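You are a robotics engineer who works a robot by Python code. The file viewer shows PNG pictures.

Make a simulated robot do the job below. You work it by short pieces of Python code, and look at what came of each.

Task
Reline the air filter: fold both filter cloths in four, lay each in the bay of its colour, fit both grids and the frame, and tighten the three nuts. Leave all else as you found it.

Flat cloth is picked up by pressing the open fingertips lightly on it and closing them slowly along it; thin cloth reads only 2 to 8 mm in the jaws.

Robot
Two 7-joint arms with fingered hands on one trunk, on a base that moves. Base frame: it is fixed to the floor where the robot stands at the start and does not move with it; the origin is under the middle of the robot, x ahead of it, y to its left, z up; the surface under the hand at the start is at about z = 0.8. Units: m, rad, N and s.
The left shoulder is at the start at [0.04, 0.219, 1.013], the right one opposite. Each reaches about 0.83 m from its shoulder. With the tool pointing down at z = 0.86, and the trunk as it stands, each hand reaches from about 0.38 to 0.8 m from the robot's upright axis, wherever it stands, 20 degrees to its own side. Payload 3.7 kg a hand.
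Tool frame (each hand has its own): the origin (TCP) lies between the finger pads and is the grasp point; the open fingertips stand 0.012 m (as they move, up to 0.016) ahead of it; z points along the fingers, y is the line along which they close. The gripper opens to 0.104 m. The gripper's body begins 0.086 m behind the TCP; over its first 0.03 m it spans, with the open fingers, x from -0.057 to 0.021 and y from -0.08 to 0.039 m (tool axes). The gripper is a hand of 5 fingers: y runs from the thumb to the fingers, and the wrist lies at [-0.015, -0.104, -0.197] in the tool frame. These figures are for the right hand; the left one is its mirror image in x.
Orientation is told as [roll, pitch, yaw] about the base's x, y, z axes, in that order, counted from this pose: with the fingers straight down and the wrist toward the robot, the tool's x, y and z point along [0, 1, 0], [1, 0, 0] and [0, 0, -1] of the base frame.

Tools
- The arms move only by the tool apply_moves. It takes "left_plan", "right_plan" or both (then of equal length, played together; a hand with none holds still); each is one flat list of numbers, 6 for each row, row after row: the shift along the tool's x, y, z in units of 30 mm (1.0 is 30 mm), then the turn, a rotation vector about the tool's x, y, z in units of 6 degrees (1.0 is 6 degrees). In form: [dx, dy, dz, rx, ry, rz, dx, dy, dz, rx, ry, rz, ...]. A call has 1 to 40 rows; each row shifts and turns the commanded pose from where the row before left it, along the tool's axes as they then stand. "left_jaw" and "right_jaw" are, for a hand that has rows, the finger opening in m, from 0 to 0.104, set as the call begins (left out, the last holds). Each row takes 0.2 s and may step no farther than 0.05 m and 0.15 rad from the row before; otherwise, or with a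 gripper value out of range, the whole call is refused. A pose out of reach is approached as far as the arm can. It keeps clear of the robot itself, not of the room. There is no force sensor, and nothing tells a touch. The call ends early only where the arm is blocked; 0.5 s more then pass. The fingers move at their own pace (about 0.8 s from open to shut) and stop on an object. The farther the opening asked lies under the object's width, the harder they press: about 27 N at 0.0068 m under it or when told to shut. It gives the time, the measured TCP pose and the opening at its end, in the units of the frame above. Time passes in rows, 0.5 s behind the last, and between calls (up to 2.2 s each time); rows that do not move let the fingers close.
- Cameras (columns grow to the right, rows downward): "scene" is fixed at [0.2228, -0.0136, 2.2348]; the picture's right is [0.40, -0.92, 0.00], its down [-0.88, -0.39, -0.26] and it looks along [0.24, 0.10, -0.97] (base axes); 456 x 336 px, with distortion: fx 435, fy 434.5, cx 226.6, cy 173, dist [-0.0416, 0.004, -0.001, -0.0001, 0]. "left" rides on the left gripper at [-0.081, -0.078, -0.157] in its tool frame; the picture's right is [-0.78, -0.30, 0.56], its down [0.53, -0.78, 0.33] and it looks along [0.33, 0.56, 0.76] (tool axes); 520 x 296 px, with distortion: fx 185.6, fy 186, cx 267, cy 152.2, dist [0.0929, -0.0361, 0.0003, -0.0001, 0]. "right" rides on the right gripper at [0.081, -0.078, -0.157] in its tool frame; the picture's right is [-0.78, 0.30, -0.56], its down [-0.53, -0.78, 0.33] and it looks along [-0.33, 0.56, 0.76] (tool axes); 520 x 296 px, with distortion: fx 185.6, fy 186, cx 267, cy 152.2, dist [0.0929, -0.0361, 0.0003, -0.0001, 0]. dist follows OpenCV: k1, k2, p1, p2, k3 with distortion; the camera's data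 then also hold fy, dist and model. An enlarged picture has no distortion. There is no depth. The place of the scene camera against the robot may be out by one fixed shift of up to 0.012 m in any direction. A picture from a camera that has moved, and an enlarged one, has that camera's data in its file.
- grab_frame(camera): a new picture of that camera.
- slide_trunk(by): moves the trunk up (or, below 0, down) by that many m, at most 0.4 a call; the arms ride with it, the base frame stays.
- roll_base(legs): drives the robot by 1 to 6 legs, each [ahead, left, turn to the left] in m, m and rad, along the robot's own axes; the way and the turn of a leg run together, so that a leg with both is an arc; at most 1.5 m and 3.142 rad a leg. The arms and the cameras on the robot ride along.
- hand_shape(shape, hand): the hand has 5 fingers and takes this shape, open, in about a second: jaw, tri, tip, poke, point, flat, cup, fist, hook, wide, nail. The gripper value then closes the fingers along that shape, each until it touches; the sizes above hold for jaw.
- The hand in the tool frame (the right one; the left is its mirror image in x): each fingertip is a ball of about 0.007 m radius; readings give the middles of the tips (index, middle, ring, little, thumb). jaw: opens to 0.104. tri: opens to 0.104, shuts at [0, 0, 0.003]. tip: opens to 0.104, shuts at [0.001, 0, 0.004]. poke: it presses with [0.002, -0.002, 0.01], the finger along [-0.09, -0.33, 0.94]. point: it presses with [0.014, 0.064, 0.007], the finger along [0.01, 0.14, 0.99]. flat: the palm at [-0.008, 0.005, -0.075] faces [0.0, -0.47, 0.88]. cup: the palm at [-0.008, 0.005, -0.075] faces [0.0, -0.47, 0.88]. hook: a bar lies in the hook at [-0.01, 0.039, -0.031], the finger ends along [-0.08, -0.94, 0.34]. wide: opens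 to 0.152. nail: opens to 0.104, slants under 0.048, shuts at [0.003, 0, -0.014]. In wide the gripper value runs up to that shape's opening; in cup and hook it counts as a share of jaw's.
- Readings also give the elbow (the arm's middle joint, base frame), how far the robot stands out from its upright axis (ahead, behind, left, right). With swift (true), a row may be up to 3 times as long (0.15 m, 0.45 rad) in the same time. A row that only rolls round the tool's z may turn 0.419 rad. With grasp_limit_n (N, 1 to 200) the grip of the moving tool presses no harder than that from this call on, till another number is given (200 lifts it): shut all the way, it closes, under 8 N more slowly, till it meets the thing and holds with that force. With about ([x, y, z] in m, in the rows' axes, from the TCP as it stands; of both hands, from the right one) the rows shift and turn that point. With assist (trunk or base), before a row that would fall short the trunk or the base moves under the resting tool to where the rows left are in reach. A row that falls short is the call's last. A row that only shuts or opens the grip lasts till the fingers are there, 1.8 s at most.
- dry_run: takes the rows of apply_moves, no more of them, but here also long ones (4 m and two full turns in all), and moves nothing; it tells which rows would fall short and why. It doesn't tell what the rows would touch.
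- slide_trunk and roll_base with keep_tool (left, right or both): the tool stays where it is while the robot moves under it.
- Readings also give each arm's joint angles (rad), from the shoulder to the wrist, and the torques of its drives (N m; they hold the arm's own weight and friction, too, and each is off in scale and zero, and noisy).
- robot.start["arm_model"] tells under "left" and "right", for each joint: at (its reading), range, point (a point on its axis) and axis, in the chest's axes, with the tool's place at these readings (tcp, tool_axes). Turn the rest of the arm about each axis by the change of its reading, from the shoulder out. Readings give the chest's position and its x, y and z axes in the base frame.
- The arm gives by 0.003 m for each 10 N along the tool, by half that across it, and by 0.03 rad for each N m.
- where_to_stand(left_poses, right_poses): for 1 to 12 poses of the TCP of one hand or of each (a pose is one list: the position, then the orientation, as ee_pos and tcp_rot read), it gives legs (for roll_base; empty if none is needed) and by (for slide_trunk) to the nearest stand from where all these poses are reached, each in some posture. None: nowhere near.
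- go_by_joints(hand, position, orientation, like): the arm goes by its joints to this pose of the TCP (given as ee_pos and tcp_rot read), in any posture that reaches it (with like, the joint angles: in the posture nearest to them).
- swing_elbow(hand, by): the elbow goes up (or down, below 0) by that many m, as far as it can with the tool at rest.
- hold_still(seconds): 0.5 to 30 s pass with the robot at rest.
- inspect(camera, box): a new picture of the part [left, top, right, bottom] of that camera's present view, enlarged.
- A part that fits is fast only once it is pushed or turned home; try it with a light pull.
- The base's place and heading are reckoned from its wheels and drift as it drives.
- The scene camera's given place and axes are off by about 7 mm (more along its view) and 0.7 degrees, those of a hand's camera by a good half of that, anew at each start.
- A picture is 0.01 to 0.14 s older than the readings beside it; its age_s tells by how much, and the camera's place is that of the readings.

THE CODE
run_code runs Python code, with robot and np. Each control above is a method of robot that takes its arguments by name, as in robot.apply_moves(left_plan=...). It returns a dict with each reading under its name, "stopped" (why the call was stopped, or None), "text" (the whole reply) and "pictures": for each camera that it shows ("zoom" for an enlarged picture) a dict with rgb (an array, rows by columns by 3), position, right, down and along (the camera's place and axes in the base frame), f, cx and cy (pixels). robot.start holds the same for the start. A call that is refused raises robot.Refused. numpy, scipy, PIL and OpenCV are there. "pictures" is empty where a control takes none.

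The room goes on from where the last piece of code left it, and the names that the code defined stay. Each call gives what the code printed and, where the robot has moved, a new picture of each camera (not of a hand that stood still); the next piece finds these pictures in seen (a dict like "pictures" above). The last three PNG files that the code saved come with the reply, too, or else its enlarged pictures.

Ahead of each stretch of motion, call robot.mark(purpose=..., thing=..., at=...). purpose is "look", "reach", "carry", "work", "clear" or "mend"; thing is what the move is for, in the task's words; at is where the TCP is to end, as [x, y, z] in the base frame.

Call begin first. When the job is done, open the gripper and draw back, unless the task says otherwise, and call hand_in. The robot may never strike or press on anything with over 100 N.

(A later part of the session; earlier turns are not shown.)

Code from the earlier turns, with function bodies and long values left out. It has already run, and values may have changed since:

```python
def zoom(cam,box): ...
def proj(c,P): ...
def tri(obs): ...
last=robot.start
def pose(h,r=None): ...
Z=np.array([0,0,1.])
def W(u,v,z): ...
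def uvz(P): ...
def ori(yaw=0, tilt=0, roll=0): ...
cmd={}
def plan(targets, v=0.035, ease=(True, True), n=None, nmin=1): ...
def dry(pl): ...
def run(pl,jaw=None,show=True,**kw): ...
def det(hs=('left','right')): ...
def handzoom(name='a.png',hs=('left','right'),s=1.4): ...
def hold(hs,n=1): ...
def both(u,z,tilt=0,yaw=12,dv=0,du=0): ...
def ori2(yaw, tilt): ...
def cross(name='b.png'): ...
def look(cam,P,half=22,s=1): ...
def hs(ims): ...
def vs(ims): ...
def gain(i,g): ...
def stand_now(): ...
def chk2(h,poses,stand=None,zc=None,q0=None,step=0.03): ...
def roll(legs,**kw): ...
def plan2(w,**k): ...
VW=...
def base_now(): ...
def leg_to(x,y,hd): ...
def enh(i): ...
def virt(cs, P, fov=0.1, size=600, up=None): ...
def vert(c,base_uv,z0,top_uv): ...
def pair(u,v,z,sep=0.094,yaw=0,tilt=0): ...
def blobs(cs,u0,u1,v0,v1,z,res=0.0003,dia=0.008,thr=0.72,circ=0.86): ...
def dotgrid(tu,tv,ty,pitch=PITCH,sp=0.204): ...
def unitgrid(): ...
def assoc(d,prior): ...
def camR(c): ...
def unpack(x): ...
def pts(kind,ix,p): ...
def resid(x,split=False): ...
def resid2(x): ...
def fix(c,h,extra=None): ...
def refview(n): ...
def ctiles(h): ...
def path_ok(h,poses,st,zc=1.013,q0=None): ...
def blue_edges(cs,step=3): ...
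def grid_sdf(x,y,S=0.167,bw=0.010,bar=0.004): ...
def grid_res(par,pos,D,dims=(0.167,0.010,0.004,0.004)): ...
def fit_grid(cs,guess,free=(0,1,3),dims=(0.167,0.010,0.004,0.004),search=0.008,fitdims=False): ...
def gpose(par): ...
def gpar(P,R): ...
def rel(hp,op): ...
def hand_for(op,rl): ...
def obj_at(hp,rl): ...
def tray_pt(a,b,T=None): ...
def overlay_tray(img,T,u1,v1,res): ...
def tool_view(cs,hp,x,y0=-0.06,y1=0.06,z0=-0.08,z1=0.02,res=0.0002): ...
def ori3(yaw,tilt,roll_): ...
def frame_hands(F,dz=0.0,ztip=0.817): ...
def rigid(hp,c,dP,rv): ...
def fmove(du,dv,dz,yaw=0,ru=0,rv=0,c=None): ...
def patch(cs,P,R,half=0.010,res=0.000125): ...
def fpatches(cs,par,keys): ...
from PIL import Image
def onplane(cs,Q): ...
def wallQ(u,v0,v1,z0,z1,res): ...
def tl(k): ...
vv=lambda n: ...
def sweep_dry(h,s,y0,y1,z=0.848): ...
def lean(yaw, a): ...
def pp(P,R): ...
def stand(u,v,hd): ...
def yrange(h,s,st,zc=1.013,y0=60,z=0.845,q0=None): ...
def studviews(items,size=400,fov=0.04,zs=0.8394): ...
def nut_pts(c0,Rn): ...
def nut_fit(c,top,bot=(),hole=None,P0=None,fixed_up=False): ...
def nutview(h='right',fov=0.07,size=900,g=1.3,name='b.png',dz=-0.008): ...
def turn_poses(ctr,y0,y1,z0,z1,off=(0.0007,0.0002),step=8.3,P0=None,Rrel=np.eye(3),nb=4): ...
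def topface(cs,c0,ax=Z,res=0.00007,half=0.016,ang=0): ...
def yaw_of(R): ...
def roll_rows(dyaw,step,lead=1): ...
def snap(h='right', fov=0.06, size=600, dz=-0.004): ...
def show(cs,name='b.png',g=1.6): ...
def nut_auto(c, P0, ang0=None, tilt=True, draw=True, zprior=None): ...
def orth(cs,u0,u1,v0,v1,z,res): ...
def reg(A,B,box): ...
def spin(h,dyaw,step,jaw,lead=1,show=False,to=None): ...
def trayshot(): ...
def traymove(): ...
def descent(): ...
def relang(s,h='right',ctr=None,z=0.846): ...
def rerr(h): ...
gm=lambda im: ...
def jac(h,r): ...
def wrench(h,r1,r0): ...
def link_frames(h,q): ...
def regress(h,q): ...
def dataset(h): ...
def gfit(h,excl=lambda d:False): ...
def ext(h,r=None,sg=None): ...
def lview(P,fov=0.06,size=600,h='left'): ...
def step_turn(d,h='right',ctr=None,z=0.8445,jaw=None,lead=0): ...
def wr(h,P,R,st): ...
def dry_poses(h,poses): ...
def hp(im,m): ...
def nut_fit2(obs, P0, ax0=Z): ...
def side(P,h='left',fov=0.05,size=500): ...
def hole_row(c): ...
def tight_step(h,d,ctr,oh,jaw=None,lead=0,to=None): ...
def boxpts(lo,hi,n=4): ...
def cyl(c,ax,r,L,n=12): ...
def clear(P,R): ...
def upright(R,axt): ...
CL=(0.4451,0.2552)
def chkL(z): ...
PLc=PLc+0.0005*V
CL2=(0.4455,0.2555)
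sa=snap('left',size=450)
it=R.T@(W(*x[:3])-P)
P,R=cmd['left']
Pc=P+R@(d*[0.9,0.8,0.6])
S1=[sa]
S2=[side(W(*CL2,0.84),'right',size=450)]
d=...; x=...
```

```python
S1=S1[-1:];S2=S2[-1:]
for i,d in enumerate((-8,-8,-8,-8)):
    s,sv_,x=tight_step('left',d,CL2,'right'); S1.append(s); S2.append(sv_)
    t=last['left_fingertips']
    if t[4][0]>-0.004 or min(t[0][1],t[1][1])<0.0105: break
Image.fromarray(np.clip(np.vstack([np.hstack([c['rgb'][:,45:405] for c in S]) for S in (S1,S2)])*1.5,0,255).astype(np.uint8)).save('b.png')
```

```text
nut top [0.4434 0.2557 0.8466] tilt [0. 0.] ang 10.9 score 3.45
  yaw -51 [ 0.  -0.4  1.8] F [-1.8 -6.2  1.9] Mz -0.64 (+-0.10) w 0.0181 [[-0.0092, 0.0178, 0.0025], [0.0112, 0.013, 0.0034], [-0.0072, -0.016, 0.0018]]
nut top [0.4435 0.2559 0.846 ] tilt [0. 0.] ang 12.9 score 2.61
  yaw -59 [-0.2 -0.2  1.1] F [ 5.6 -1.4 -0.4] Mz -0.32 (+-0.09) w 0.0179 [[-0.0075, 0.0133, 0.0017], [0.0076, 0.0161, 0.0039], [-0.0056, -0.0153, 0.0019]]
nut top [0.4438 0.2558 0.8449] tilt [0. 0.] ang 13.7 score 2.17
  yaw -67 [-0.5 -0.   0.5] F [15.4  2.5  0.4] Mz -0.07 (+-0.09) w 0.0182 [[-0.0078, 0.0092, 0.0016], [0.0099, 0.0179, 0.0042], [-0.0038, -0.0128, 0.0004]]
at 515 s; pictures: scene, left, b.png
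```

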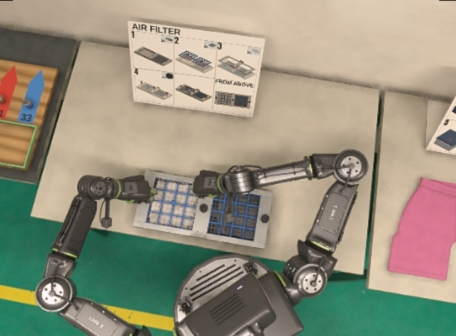

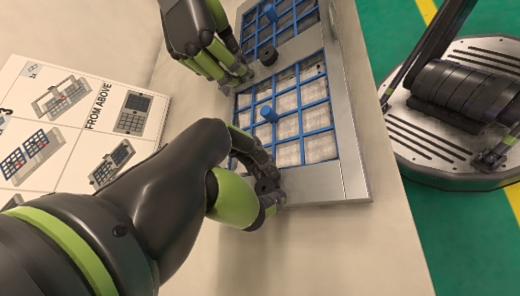

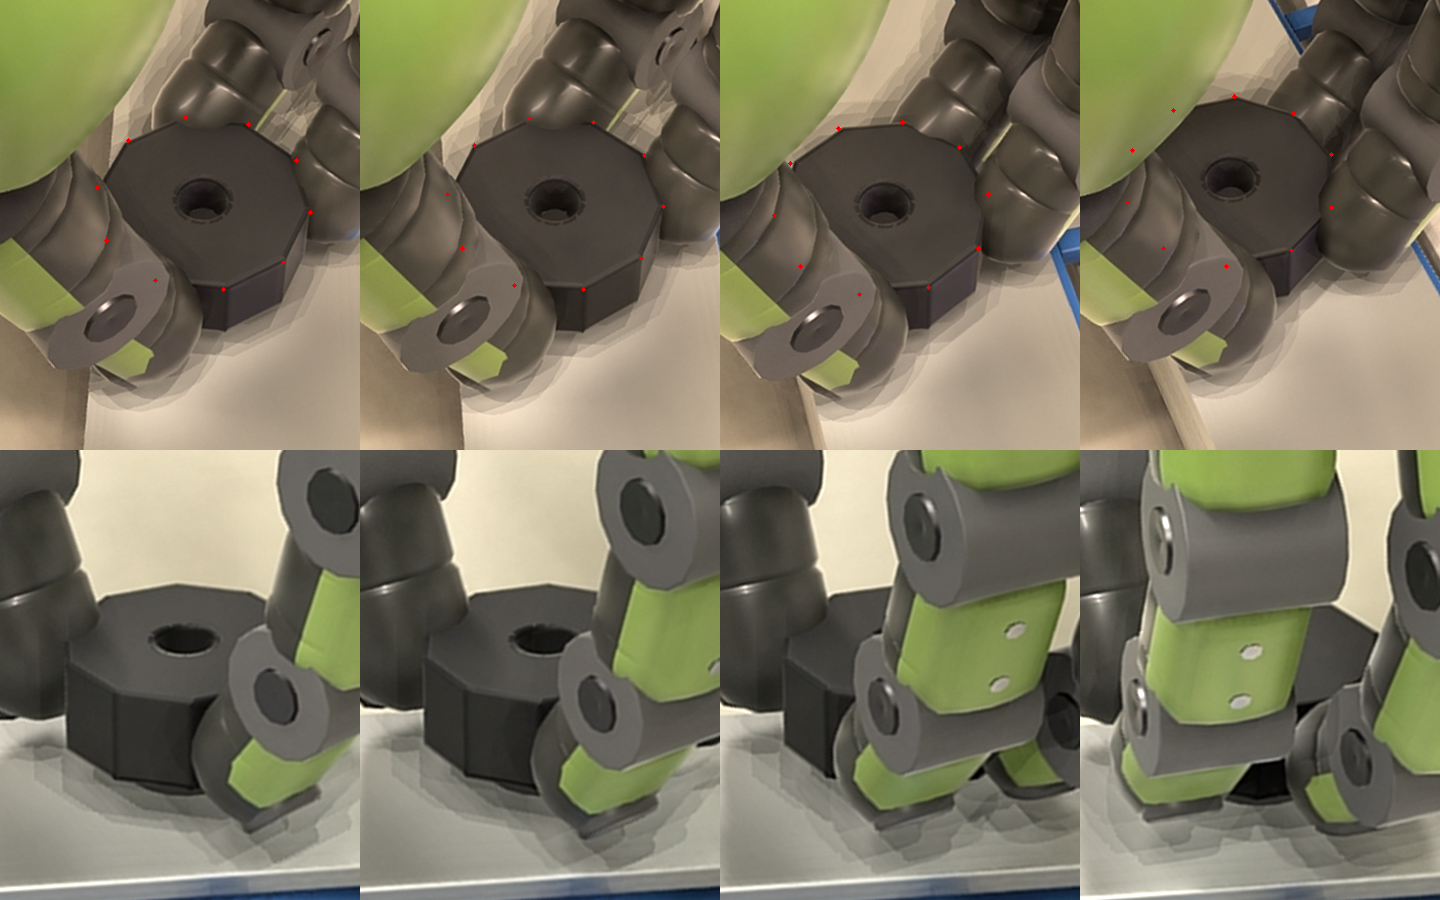

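```python
Pl,Rl=cmd['left']; Pr,Rr=cmd['right']
EL=W(0.43,0.39,0.94); ER=W(0.55,-0.12,0.96)
p=plan({'left':[(Pl+0.03*Z,Rl),(W(0.438,0.31,0.915),ori(-66)),(EL,ori(-65))],'right':[(Pr+0.035*Z,Rr),(W(0.52,0.0,0.92),ori(86)),(ER,ori(75))]},v=0.035)
p['left']=[cmd['left']]*2+p['left']; p['right']=[(Pr+0.004*Z,Rr),(Pr+0.010*Z,Rr)]+[(P+max(0,Pr[2]+0.016-P[2])*Z,R) for P,R in p['right']]
r=dry(p)
if 'every row is in reach' in r['text']:
    robot.mark(purpose='clear',thing='air filter',at=[float(x) for x in EL])
    # the right fingers are on the frame: lift them first, then let them open on the way
    run({h:p[h][:4] for h in p},jaw={'left':0.05},show=False)
    run({h:p[h][4:] for h in p},jaw={'left':0.06,'right':0.06})
    VW['L40']=ctiles('left'); VW['R40']=ctiles('right')
    NS={'L':CL2,'M':(0.4526,0.0571),'R':(0.4605,-0.1412)}
    cs=[virt(VW['L40'],W(*NS[k],0.836),0.05,500) for k in 'LMR']; cs2=[virt(VW['R40'],W(*NS[k],0.836),0.05,500) for k in 'LMR']
    Image.fromarray(np.vstack([np.hstack([gm(c['rgb']) for c in C_]) for C_ in (cs,cs2)])).save('a.png')
    z=zoom('scene',[128,160,282,273]); Image.fromarray(z['rgb']).resize((1140,835),Image.LANCZOS).save('b.png')
```

```text
every row is in reach
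left fingertips at the last pose, as now bent (base frame): [[0.326, 0.467, 0.939], [0.344, 0.472, 0.936], [0.343, 0.498, 1.006], [0.352, 0.506, 1.01], [0.315, 0.487, 0.939]]
right fingertips at the last pose, as now bent (base frame): [[0.556, 0.019, 0.955], [0.573, 0.02, 0.955], [0.589, 0.004, 1.015], [0.6, 0.003, 1.021], [0.565, 0.008, 0.956]]
t 519.4 base [0.1532, -0.0926, 0.944] chest [0.1543, -0.0916, 1.0105]
  left uvz [0.4288 0.3882 0.9399] w 0.0606  err(uvz mm) [-1.2 -1.8 -0.1] rot [-0.2  0.   0.3]
  right uvz [ 0.5512 -0.12    0.9571] w 0.0585  err(uvz mm) [ 1.2  0.  -2.9] rot [ 0.4 -0.   0.4]
at 519 s; pictures: scene, right, left, a.png, b.png
```

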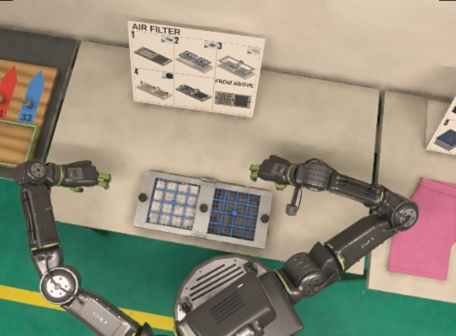

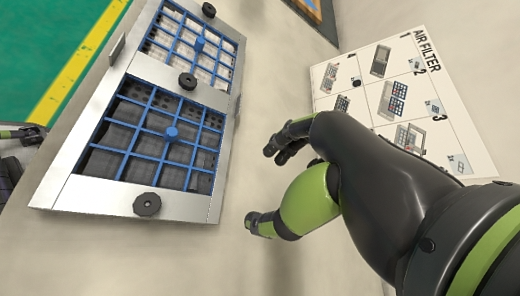

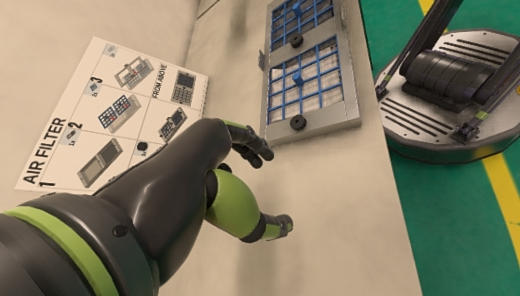

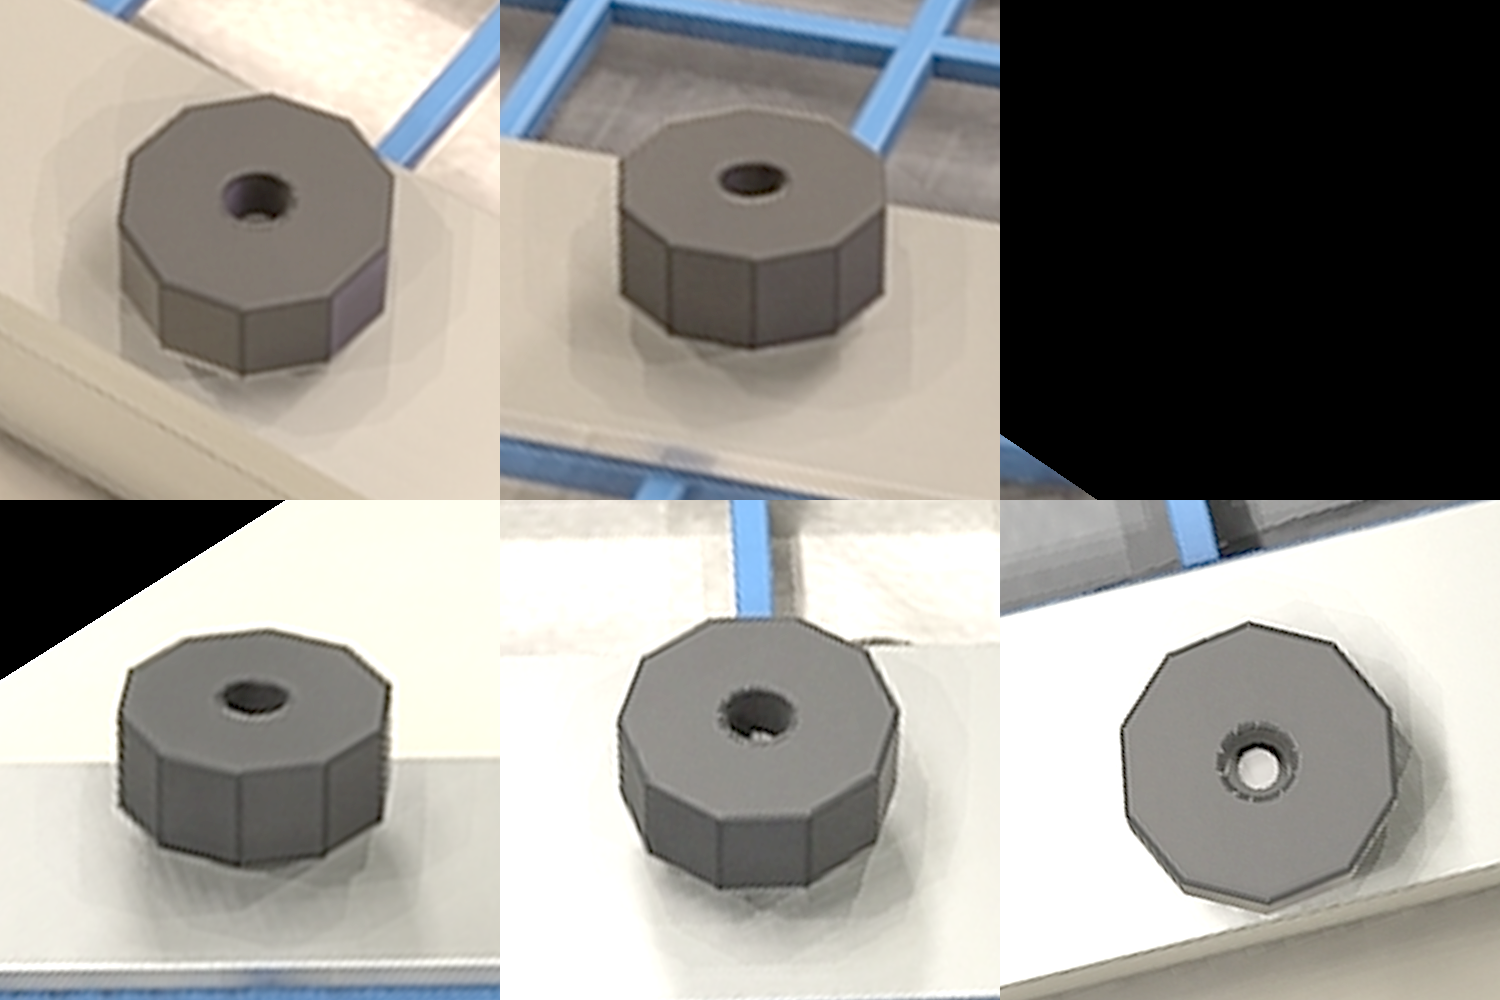

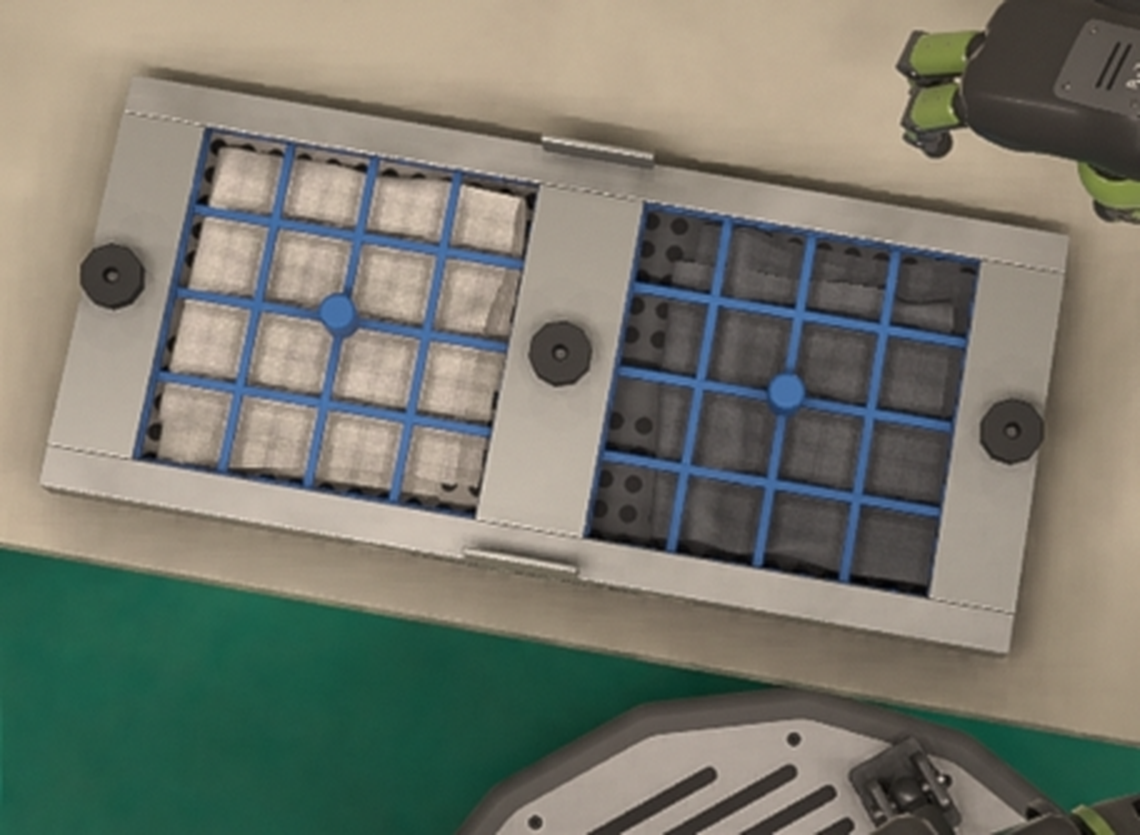

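```python
for k in 'LMR':
    c=virt(VW['R40'],W(*NS[k],0.84),0.06,600); print(k,end=' '); nut_auto(c,W(*NS[k],0.8448),tilt=False)
for k in 'LM':
    pts=[]
    for cs in (VW['L40'],VW['R40']):
        c=virt(cs,W(*NS[k],0.84),0.06,600); x=nut_auto(c,W(*NS[k],0.8448),tilt=False); pts.append((c,proj(c,W(*x[:3]))))
    print(' triangulated',k,uvz(tri(pts)[0]).round(4))
a=robot.start['pictures']['scene']['rgb']; b=robot.grab_frame(camera='scene')['pictures']['scene']['rgb']
d=np.clip(np.abs(a.astype(float)-b*(a.mean()/b.mean()))*3,0,255).astype(np.uint8)
Image.fromarray(np.hstack([a,b,d])).resize((1824,448),Image.LANCZOS).save('a.png')
```

```text
L nut top [0.4459 0.2476 0.8464] tilt [0. 0.] ang 12.0 score 7.45
M nut top [0.4532 0.0523 0.8466] tilt [0. 0.] ang 3.6 score 7.56
R nut top [ 0.4606 -0.1438  0.8457] tilt [0. 0.] ang 9.4 score 6.52
nut top [0.4439 0.2565 0.846 ] tilt [0. 0.] ang 14.9 score 6.95
nut top [0.4459 0.2476 0.8464] tilt [0. 0.] ang 12.0 score 7.45
 triangulated L [0.4458 0.2541 0.8424]
nut top [0.4514 0.0598 0.8457] tilt [0. 0.] ang 35.9 score 5.43
nut top [0.4532 0.0523 0.8466] tilt [0. 0.] ang 3.6 score 7.56
 triangulated M [0.4531 0.0555 0.8428]
at 519 s; pictures: a.png
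```

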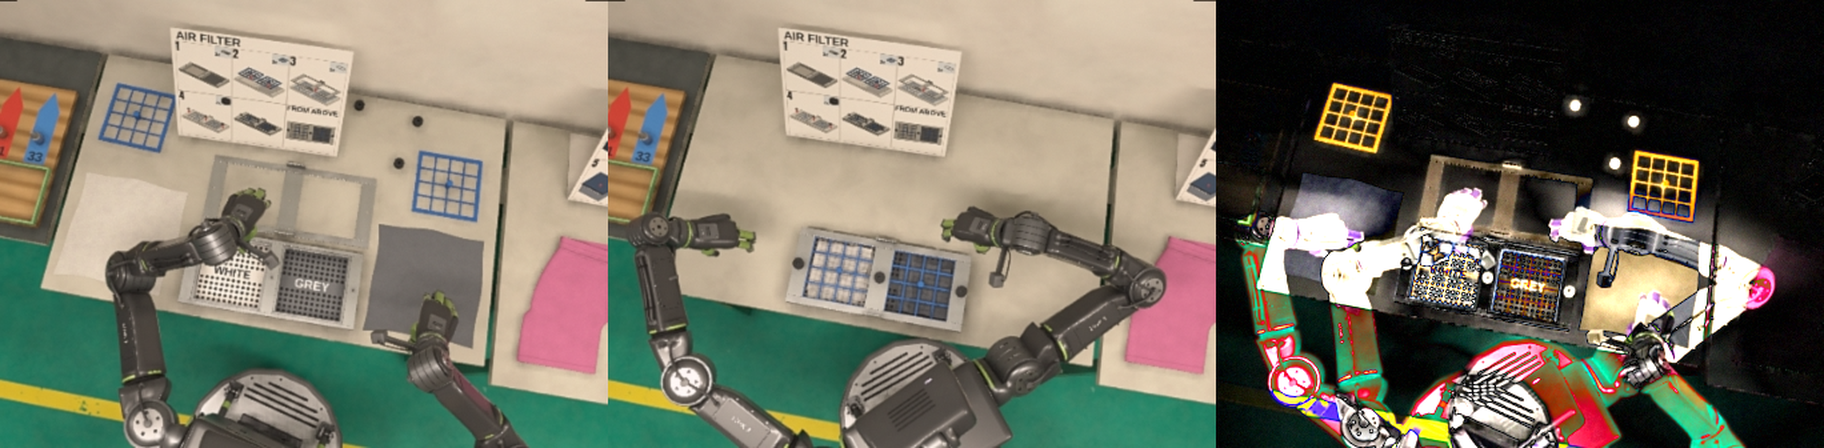

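Request:
hand_in()

```text
Handed in.
```

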